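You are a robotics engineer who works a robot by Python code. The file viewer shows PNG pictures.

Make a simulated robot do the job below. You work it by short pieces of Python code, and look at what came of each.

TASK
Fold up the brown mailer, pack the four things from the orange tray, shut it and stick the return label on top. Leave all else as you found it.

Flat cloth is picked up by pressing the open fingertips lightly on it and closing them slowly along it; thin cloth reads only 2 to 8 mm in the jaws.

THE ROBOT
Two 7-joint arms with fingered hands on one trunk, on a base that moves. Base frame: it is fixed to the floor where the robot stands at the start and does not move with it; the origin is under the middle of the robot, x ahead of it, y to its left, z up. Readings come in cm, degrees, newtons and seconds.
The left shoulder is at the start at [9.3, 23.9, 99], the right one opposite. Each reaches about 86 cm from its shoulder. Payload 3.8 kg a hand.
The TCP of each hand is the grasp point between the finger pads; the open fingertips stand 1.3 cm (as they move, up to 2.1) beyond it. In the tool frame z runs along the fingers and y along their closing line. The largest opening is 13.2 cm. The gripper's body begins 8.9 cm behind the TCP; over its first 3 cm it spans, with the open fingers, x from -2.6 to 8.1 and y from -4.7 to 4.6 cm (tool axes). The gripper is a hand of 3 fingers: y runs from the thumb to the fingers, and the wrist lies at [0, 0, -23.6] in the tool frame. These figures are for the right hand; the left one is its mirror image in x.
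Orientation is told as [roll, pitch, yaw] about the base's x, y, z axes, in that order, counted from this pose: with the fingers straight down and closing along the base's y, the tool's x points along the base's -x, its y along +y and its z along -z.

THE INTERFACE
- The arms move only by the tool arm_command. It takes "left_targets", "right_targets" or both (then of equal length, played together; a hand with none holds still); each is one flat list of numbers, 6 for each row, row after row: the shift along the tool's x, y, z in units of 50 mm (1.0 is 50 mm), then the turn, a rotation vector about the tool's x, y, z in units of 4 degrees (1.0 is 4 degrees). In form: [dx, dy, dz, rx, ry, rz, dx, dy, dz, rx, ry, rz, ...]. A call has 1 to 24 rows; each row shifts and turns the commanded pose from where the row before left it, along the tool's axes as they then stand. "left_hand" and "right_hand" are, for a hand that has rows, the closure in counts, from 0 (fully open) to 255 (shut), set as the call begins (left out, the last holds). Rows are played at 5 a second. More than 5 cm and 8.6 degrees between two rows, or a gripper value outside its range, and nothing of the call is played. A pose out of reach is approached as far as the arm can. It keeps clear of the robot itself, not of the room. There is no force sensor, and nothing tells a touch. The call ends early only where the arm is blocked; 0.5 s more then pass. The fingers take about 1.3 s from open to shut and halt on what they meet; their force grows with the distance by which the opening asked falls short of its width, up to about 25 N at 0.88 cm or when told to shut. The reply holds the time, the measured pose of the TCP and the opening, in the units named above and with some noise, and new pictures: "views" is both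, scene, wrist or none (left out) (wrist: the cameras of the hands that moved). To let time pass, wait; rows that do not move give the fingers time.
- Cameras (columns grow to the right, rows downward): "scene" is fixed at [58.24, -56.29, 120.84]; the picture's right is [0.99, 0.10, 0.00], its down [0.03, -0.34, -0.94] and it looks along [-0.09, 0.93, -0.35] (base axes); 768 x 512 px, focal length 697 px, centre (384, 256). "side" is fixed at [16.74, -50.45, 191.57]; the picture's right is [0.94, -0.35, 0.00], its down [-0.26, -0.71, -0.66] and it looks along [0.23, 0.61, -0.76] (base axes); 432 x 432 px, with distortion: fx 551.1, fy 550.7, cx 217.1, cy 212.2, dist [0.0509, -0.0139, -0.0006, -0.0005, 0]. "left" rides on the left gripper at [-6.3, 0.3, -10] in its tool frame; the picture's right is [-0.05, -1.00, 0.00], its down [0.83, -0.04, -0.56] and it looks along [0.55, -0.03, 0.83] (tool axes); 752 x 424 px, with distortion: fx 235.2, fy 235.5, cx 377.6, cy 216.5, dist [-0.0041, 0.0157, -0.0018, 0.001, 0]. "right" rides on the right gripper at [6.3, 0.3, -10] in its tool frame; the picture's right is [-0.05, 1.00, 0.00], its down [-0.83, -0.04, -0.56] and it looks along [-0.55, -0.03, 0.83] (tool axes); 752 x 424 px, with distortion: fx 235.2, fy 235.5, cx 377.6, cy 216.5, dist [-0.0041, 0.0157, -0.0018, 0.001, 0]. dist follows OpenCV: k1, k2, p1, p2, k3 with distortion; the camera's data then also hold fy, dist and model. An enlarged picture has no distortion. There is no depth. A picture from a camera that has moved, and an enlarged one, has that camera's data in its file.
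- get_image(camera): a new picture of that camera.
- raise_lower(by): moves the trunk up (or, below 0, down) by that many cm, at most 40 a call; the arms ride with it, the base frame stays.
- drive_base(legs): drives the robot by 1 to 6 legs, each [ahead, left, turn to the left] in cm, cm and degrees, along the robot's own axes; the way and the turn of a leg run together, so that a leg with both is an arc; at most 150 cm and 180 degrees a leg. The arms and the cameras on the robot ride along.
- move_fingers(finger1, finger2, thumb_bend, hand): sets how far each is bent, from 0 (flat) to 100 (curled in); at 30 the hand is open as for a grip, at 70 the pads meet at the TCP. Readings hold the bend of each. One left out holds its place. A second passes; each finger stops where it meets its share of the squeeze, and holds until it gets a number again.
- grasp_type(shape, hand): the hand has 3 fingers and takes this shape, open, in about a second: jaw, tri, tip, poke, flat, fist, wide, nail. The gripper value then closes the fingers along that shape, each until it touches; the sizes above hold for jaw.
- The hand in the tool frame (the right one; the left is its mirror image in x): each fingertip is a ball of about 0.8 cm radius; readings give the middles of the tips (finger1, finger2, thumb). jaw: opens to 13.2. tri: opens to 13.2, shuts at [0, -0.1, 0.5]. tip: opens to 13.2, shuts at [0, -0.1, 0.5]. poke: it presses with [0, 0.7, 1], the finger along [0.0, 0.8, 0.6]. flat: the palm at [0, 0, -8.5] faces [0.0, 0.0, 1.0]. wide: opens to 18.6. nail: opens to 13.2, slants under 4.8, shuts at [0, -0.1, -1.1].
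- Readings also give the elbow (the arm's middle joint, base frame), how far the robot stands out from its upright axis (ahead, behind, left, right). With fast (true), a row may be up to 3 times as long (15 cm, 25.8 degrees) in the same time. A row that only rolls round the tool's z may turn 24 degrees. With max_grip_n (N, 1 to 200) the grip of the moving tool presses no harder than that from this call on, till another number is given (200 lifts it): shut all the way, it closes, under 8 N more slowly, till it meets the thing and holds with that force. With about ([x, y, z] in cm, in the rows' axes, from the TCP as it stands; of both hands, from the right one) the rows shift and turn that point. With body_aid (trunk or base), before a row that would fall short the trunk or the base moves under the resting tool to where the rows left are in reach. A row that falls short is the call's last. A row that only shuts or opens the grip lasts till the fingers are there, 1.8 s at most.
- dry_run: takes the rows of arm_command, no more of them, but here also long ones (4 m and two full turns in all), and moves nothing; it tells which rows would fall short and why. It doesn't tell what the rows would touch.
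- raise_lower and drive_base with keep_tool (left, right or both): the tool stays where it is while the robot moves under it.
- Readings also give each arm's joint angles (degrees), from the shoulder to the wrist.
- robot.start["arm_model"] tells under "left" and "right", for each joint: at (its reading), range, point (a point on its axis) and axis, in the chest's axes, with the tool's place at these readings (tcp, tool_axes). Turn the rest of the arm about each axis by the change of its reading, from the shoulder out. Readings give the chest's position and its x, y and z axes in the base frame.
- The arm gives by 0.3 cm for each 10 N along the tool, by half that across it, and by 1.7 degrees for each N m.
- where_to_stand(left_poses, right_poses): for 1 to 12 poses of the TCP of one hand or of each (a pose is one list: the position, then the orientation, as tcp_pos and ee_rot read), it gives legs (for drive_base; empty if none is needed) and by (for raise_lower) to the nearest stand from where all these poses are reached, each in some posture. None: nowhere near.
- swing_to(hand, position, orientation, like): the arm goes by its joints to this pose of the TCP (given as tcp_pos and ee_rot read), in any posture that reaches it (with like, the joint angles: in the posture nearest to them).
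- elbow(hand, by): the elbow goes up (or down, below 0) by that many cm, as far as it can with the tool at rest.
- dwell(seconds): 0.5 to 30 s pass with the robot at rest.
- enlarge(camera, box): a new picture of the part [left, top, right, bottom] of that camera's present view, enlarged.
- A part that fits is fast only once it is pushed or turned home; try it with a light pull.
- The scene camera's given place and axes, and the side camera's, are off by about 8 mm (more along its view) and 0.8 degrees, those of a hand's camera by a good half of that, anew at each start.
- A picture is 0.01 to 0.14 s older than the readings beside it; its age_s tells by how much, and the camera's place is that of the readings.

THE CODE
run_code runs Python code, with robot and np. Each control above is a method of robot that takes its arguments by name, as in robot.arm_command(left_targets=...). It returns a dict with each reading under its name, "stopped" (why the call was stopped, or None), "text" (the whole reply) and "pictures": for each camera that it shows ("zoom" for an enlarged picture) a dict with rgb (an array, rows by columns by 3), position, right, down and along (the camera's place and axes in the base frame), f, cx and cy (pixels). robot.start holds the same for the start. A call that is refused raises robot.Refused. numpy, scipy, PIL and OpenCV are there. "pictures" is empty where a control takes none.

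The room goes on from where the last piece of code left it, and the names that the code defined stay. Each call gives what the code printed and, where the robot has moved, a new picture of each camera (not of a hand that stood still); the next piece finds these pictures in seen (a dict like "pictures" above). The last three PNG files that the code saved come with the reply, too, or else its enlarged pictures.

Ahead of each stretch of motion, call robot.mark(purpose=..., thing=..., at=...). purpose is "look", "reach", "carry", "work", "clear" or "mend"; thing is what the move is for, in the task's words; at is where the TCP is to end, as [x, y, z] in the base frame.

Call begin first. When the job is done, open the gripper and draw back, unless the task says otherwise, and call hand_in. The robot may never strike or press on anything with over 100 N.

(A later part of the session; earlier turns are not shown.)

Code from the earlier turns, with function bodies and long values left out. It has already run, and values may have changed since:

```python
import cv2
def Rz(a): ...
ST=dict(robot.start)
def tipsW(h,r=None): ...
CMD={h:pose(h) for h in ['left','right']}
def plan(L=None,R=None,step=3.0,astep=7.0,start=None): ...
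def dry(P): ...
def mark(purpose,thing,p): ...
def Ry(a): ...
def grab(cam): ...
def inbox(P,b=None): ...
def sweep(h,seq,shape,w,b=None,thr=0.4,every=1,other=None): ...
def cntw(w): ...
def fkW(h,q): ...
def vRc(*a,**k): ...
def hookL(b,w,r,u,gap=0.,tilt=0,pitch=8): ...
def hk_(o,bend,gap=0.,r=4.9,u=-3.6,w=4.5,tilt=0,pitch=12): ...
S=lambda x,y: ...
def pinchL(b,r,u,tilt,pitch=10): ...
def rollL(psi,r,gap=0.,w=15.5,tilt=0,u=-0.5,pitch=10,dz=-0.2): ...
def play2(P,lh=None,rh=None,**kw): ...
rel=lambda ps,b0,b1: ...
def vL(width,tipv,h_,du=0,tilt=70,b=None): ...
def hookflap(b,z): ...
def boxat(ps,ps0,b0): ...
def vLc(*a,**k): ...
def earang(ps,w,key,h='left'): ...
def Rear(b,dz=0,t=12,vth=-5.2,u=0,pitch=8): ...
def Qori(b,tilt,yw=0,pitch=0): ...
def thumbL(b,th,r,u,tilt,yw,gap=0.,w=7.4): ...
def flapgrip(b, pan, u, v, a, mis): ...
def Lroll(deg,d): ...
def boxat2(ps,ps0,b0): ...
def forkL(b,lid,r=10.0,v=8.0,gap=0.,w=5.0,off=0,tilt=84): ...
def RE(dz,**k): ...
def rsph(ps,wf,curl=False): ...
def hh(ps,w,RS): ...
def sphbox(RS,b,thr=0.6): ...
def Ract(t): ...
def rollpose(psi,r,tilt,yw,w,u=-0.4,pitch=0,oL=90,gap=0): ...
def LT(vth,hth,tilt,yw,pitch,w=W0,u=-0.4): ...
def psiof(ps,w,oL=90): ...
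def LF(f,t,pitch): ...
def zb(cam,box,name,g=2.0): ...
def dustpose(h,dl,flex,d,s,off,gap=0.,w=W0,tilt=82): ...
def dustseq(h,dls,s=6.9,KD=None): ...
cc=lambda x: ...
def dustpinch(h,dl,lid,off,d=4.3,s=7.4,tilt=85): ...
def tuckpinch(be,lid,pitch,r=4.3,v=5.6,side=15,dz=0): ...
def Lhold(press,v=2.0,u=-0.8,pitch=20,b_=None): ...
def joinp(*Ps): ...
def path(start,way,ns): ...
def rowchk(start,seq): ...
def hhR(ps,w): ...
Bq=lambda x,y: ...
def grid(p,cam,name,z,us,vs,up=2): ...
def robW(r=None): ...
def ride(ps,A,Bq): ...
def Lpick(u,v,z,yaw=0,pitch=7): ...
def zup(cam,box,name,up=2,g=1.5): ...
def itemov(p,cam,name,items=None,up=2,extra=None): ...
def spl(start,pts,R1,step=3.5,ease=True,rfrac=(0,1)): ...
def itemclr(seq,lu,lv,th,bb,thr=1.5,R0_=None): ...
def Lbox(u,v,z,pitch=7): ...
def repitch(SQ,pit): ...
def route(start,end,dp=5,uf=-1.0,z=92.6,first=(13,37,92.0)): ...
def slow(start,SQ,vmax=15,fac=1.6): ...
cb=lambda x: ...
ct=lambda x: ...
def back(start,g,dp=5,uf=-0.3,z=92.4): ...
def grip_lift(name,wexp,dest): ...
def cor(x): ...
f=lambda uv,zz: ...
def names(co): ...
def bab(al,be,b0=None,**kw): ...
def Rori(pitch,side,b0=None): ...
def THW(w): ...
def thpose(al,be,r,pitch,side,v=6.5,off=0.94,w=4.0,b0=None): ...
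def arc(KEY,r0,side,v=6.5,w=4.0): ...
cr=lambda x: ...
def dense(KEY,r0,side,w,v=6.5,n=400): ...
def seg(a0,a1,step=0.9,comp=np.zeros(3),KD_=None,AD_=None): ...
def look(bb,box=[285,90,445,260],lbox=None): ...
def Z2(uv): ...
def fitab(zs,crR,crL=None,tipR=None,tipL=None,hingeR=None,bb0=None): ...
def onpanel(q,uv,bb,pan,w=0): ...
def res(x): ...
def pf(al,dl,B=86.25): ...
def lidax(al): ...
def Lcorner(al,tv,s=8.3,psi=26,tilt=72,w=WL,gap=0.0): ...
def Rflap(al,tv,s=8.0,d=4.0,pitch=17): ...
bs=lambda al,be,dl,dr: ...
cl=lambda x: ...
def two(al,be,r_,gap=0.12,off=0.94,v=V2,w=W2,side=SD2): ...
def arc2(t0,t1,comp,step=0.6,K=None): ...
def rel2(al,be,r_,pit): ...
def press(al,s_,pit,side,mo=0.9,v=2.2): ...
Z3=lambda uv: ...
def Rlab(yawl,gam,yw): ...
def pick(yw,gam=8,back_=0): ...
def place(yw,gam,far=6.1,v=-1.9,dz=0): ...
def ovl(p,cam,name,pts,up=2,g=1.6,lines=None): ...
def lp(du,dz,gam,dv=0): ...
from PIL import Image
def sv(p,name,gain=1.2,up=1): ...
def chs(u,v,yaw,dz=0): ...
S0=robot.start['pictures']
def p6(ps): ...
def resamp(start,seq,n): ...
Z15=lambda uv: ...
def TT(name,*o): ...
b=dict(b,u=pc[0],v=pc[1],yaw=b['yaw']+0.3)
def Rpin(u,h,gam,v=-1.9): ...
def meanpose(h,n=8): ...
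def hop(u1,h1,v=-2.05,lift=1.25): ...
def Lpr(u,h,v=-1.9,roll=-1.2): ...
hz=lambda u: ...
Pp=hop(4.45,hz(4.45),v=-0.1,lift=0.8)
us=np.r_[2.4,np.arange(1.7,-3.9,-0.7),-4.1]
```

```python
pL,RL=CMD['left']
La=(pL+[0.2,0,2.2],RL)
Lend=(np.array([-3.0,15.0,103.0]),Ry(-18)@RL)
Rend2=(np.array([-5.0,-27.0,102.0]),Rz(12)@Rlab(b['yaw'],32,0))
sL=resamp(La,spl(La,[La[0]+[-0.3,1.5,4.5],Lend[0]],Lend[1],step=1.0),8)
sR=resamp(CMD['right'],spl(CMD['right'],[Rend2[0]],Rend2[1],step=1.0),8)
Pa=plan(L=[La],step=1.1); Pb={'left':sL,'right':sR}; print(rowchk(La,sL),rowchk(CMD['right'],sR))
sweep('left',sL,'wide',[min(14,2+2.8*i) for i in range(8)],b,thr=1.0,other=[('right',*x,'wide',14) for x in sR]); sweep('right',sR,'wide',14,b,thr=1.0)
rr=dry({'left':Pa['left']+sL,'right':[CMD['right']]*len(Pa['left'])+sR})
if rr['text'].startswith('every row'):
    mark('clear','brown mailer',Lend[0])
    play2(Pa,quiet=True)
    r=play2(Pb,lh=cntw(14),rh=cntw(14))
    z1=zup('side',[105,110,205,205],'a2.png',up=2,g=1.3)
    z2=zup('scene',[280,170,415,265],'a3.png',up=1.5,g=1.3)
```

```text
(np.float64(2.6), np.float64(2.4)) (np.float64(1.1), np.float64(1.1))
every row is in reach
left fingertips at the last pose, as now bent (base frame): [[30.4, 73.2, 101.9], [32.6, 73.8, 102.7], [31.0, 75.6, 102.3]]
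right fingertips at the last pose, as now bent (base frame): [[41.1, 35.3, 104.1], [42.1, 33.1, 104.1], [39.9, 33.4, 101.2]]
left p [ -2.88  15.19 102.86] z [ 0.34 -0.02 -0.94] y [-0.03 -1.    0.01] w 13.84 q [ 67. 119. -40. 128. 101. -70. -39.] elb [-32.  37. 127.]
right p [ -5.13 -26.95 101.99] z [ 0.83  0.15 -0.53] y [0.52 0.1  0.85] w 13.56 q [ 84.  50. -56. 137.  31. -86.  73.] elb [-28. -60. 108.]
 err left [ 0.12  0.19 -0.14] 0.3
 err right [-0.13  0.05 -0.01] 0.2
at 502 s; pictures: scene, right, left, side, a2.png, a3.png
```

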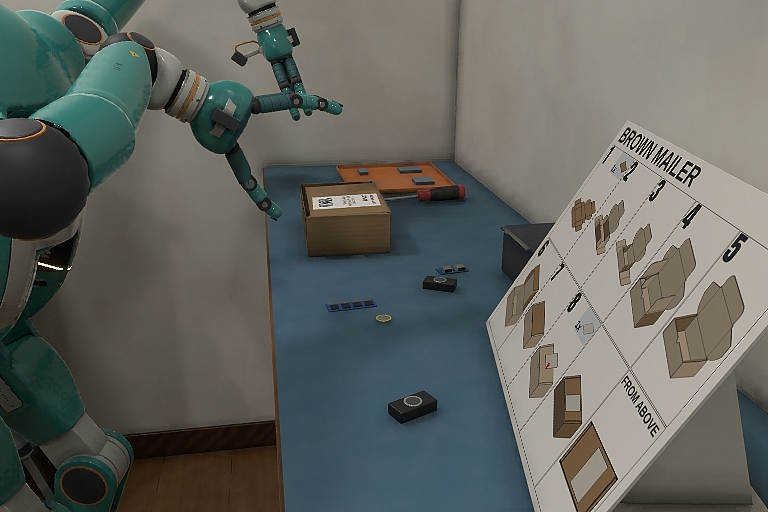

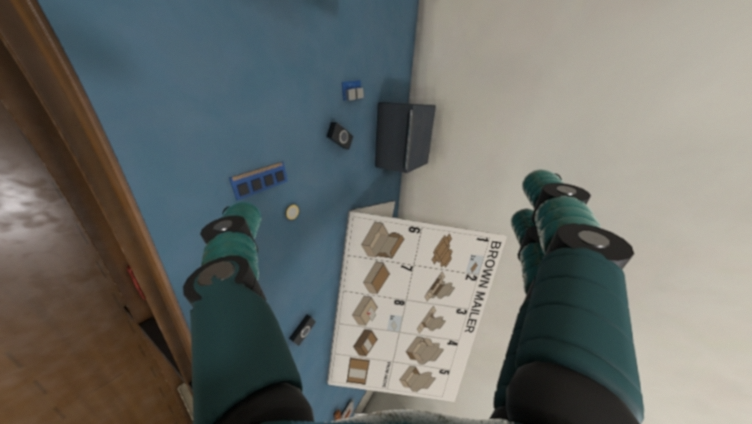

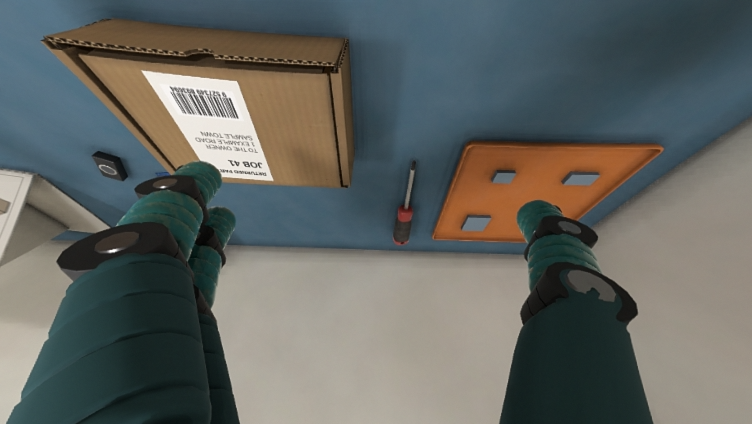

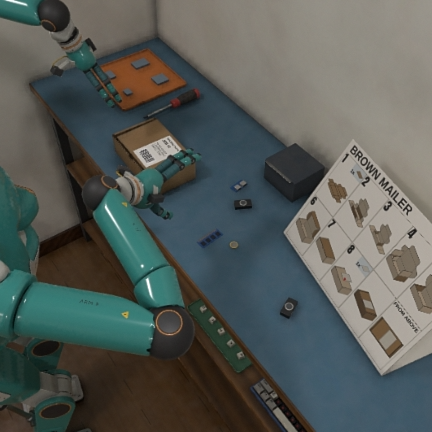

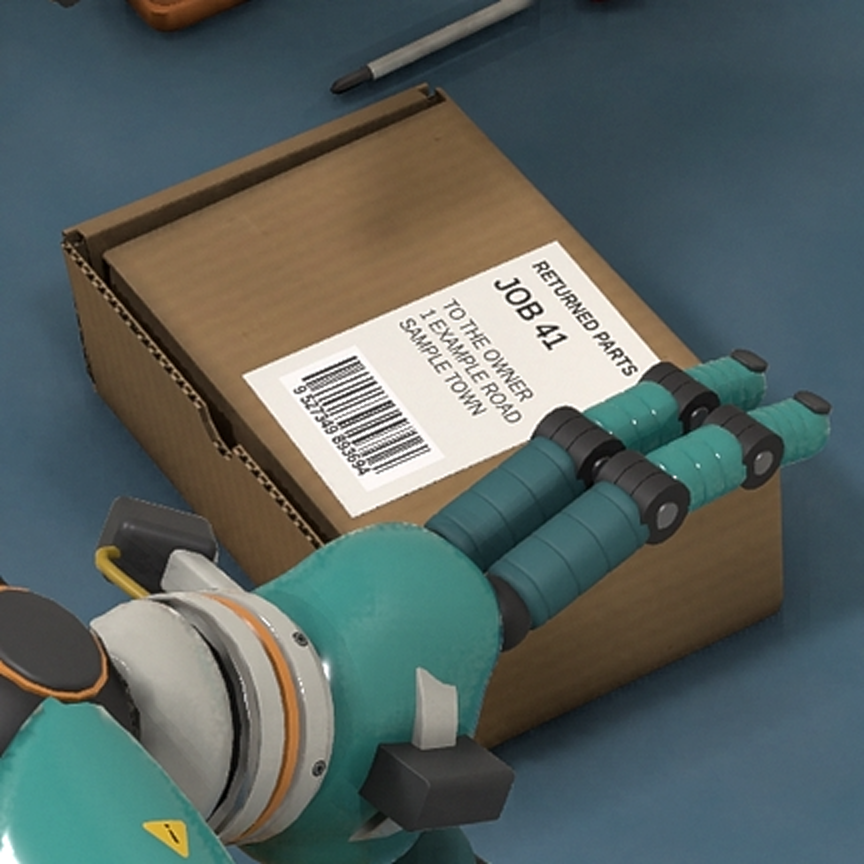

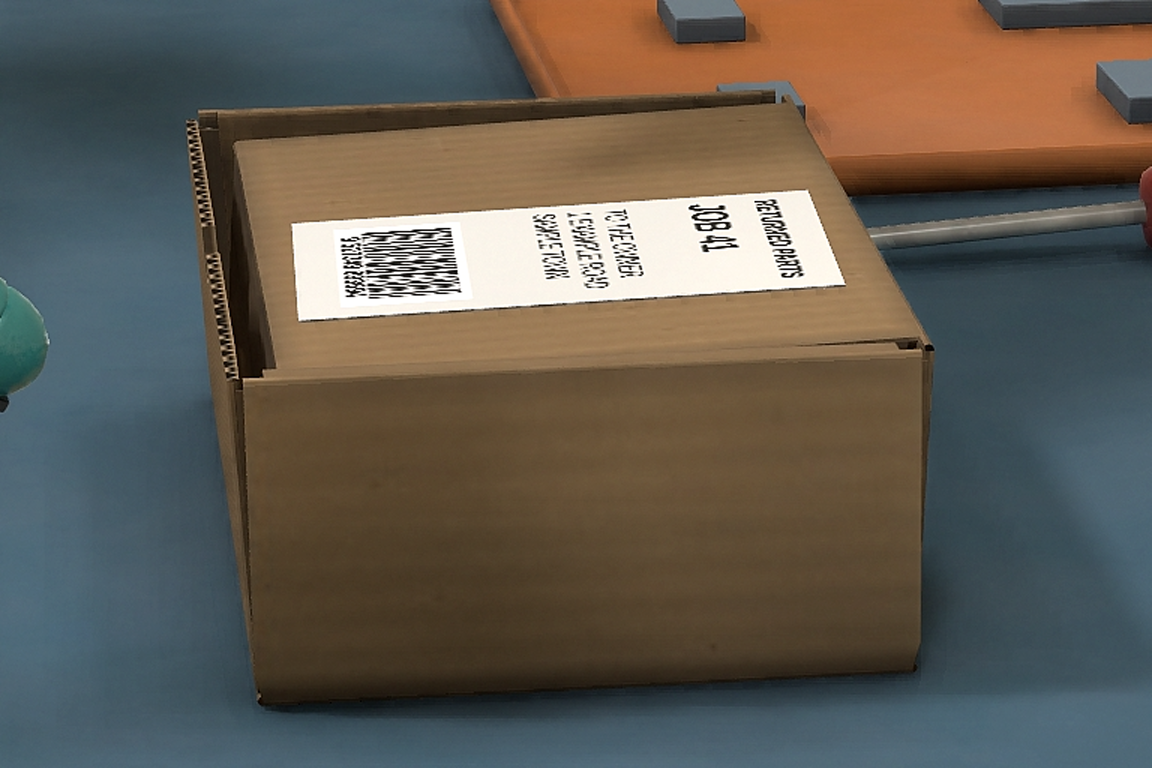

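```python
cur={c:grab(c) for c in ['scene','side']}
a=np.asarray(S0['side']['rgb']).astype(float); c_=np.asarray(cur['side']['rgb']).astype(float)
im=np.hstack([a[30:350,70:340],c_[30:350,70:340]])
Image.fromarray(cv2.resize(np.clip(im*1.3,0,255).astype(np.uint8),None,fx=2.8,fy=2.8,interpolation=cv2.INTER_CUBIC)).save('a1.png')
a=np.asarray(S0['scene']['rgb']).astype(float); c_=np.asarray(cur['scene']['rgb']).astype(float)
im=np.hstack([a[150:440,300:570],c_[150:440,300:570]])
Image.fromarray(cv2.resize(np.clip(im*1.3,0,255).astype(np.uint8),None,fx=2.8,fy=2.8,interpolation=cv2.INTER_CUBIC)).save('a2.png')
z=zup('left',[30,5,370,200],'a3.png',up=2,g=1.2)
```

```text
at 502 s; pictures: a1.png, a2.png, a3.png
```

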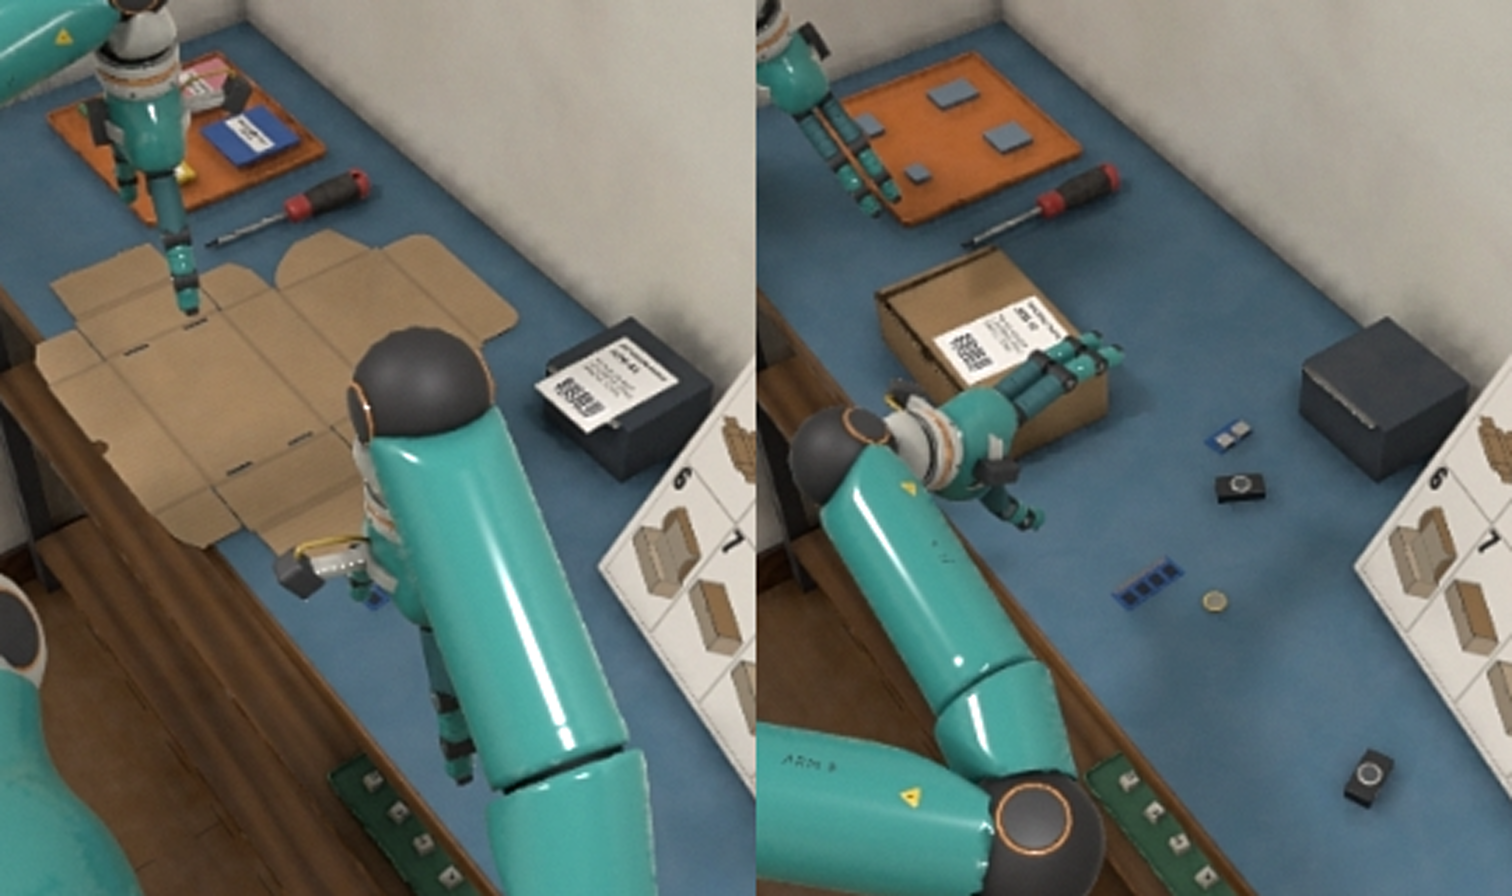

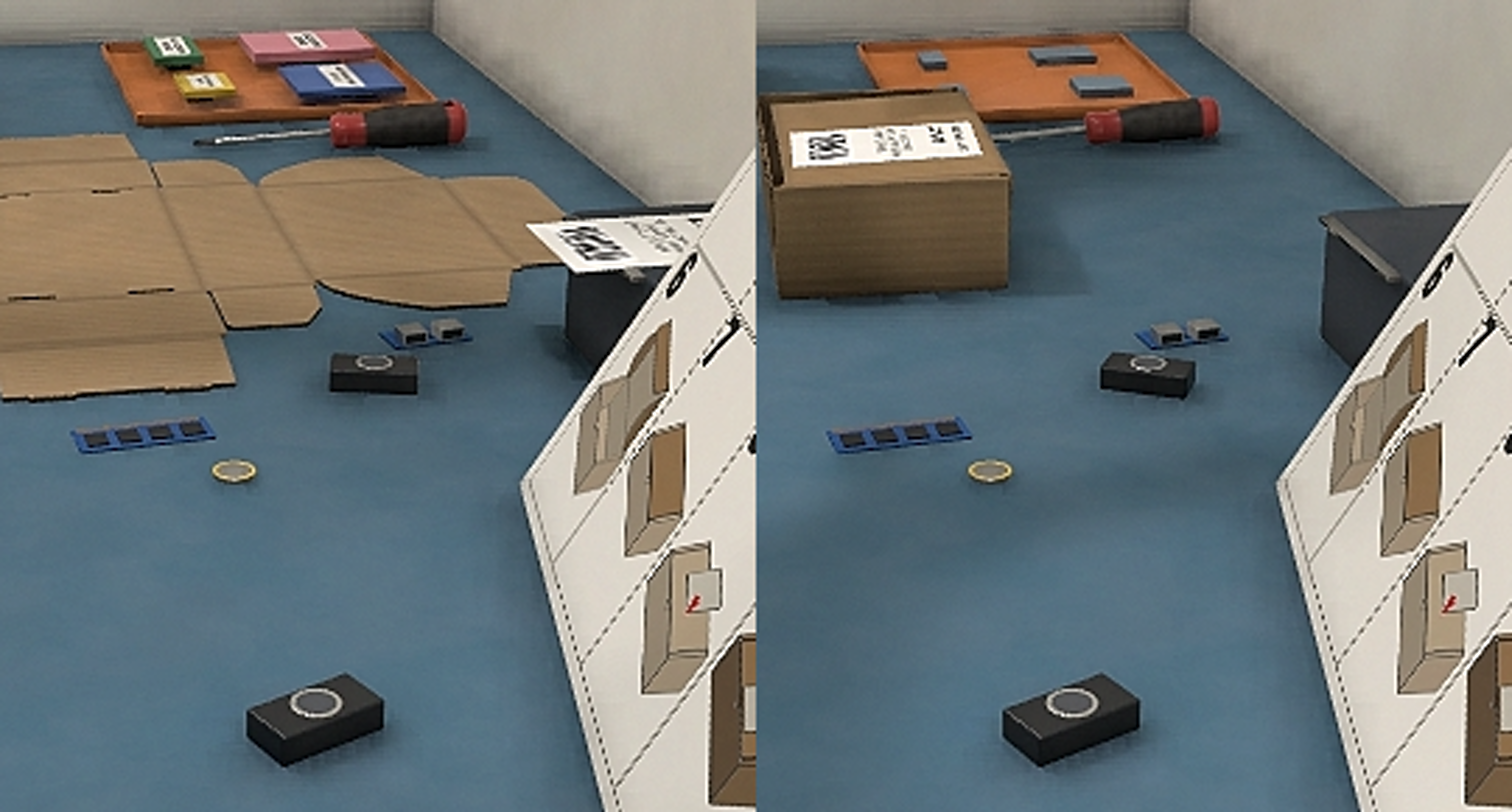

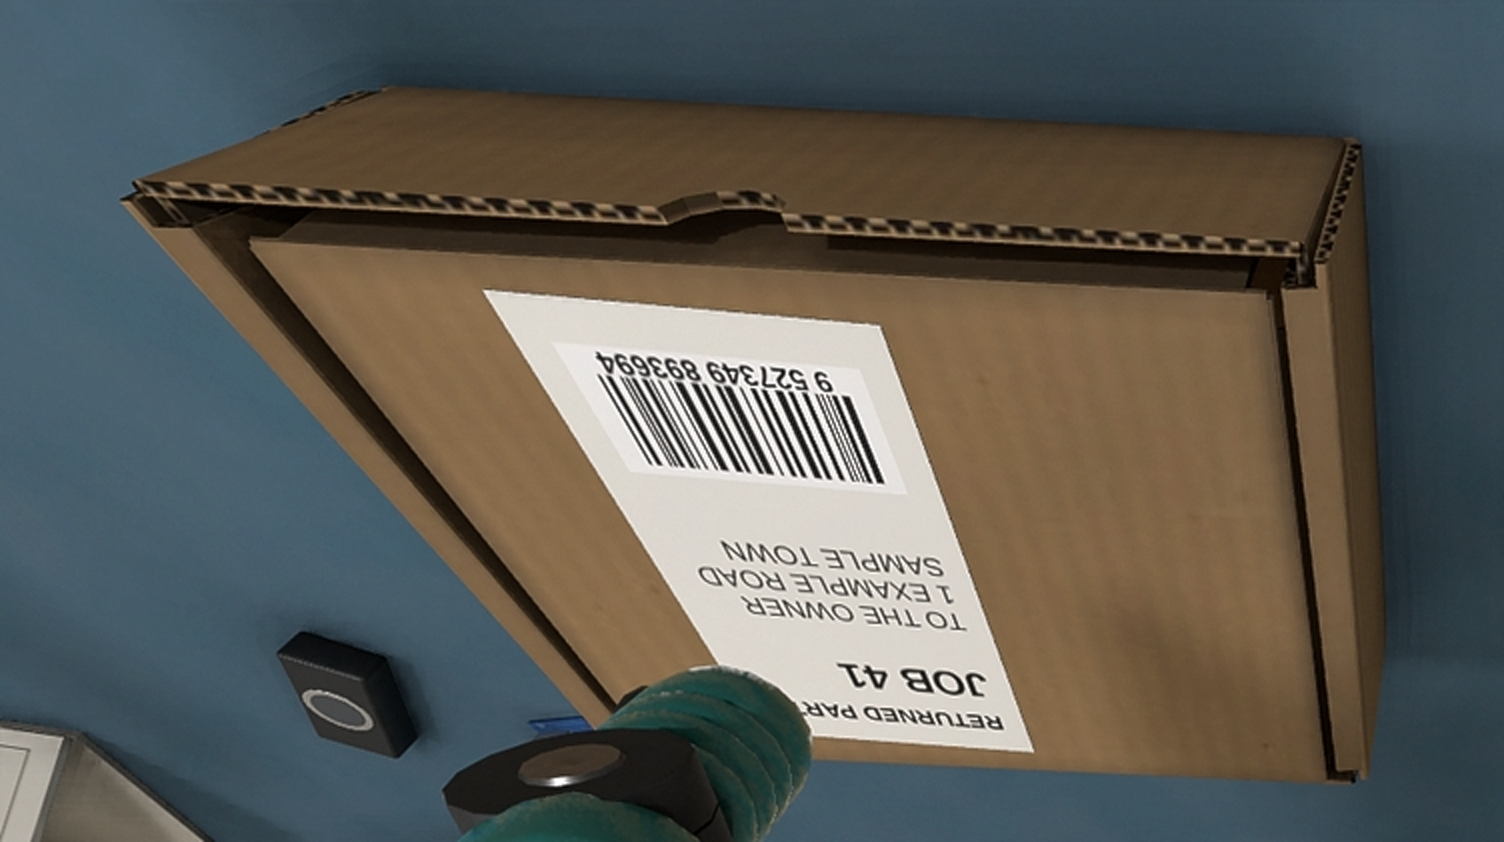

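Request:
hand_in()

```text
Handed in.
```

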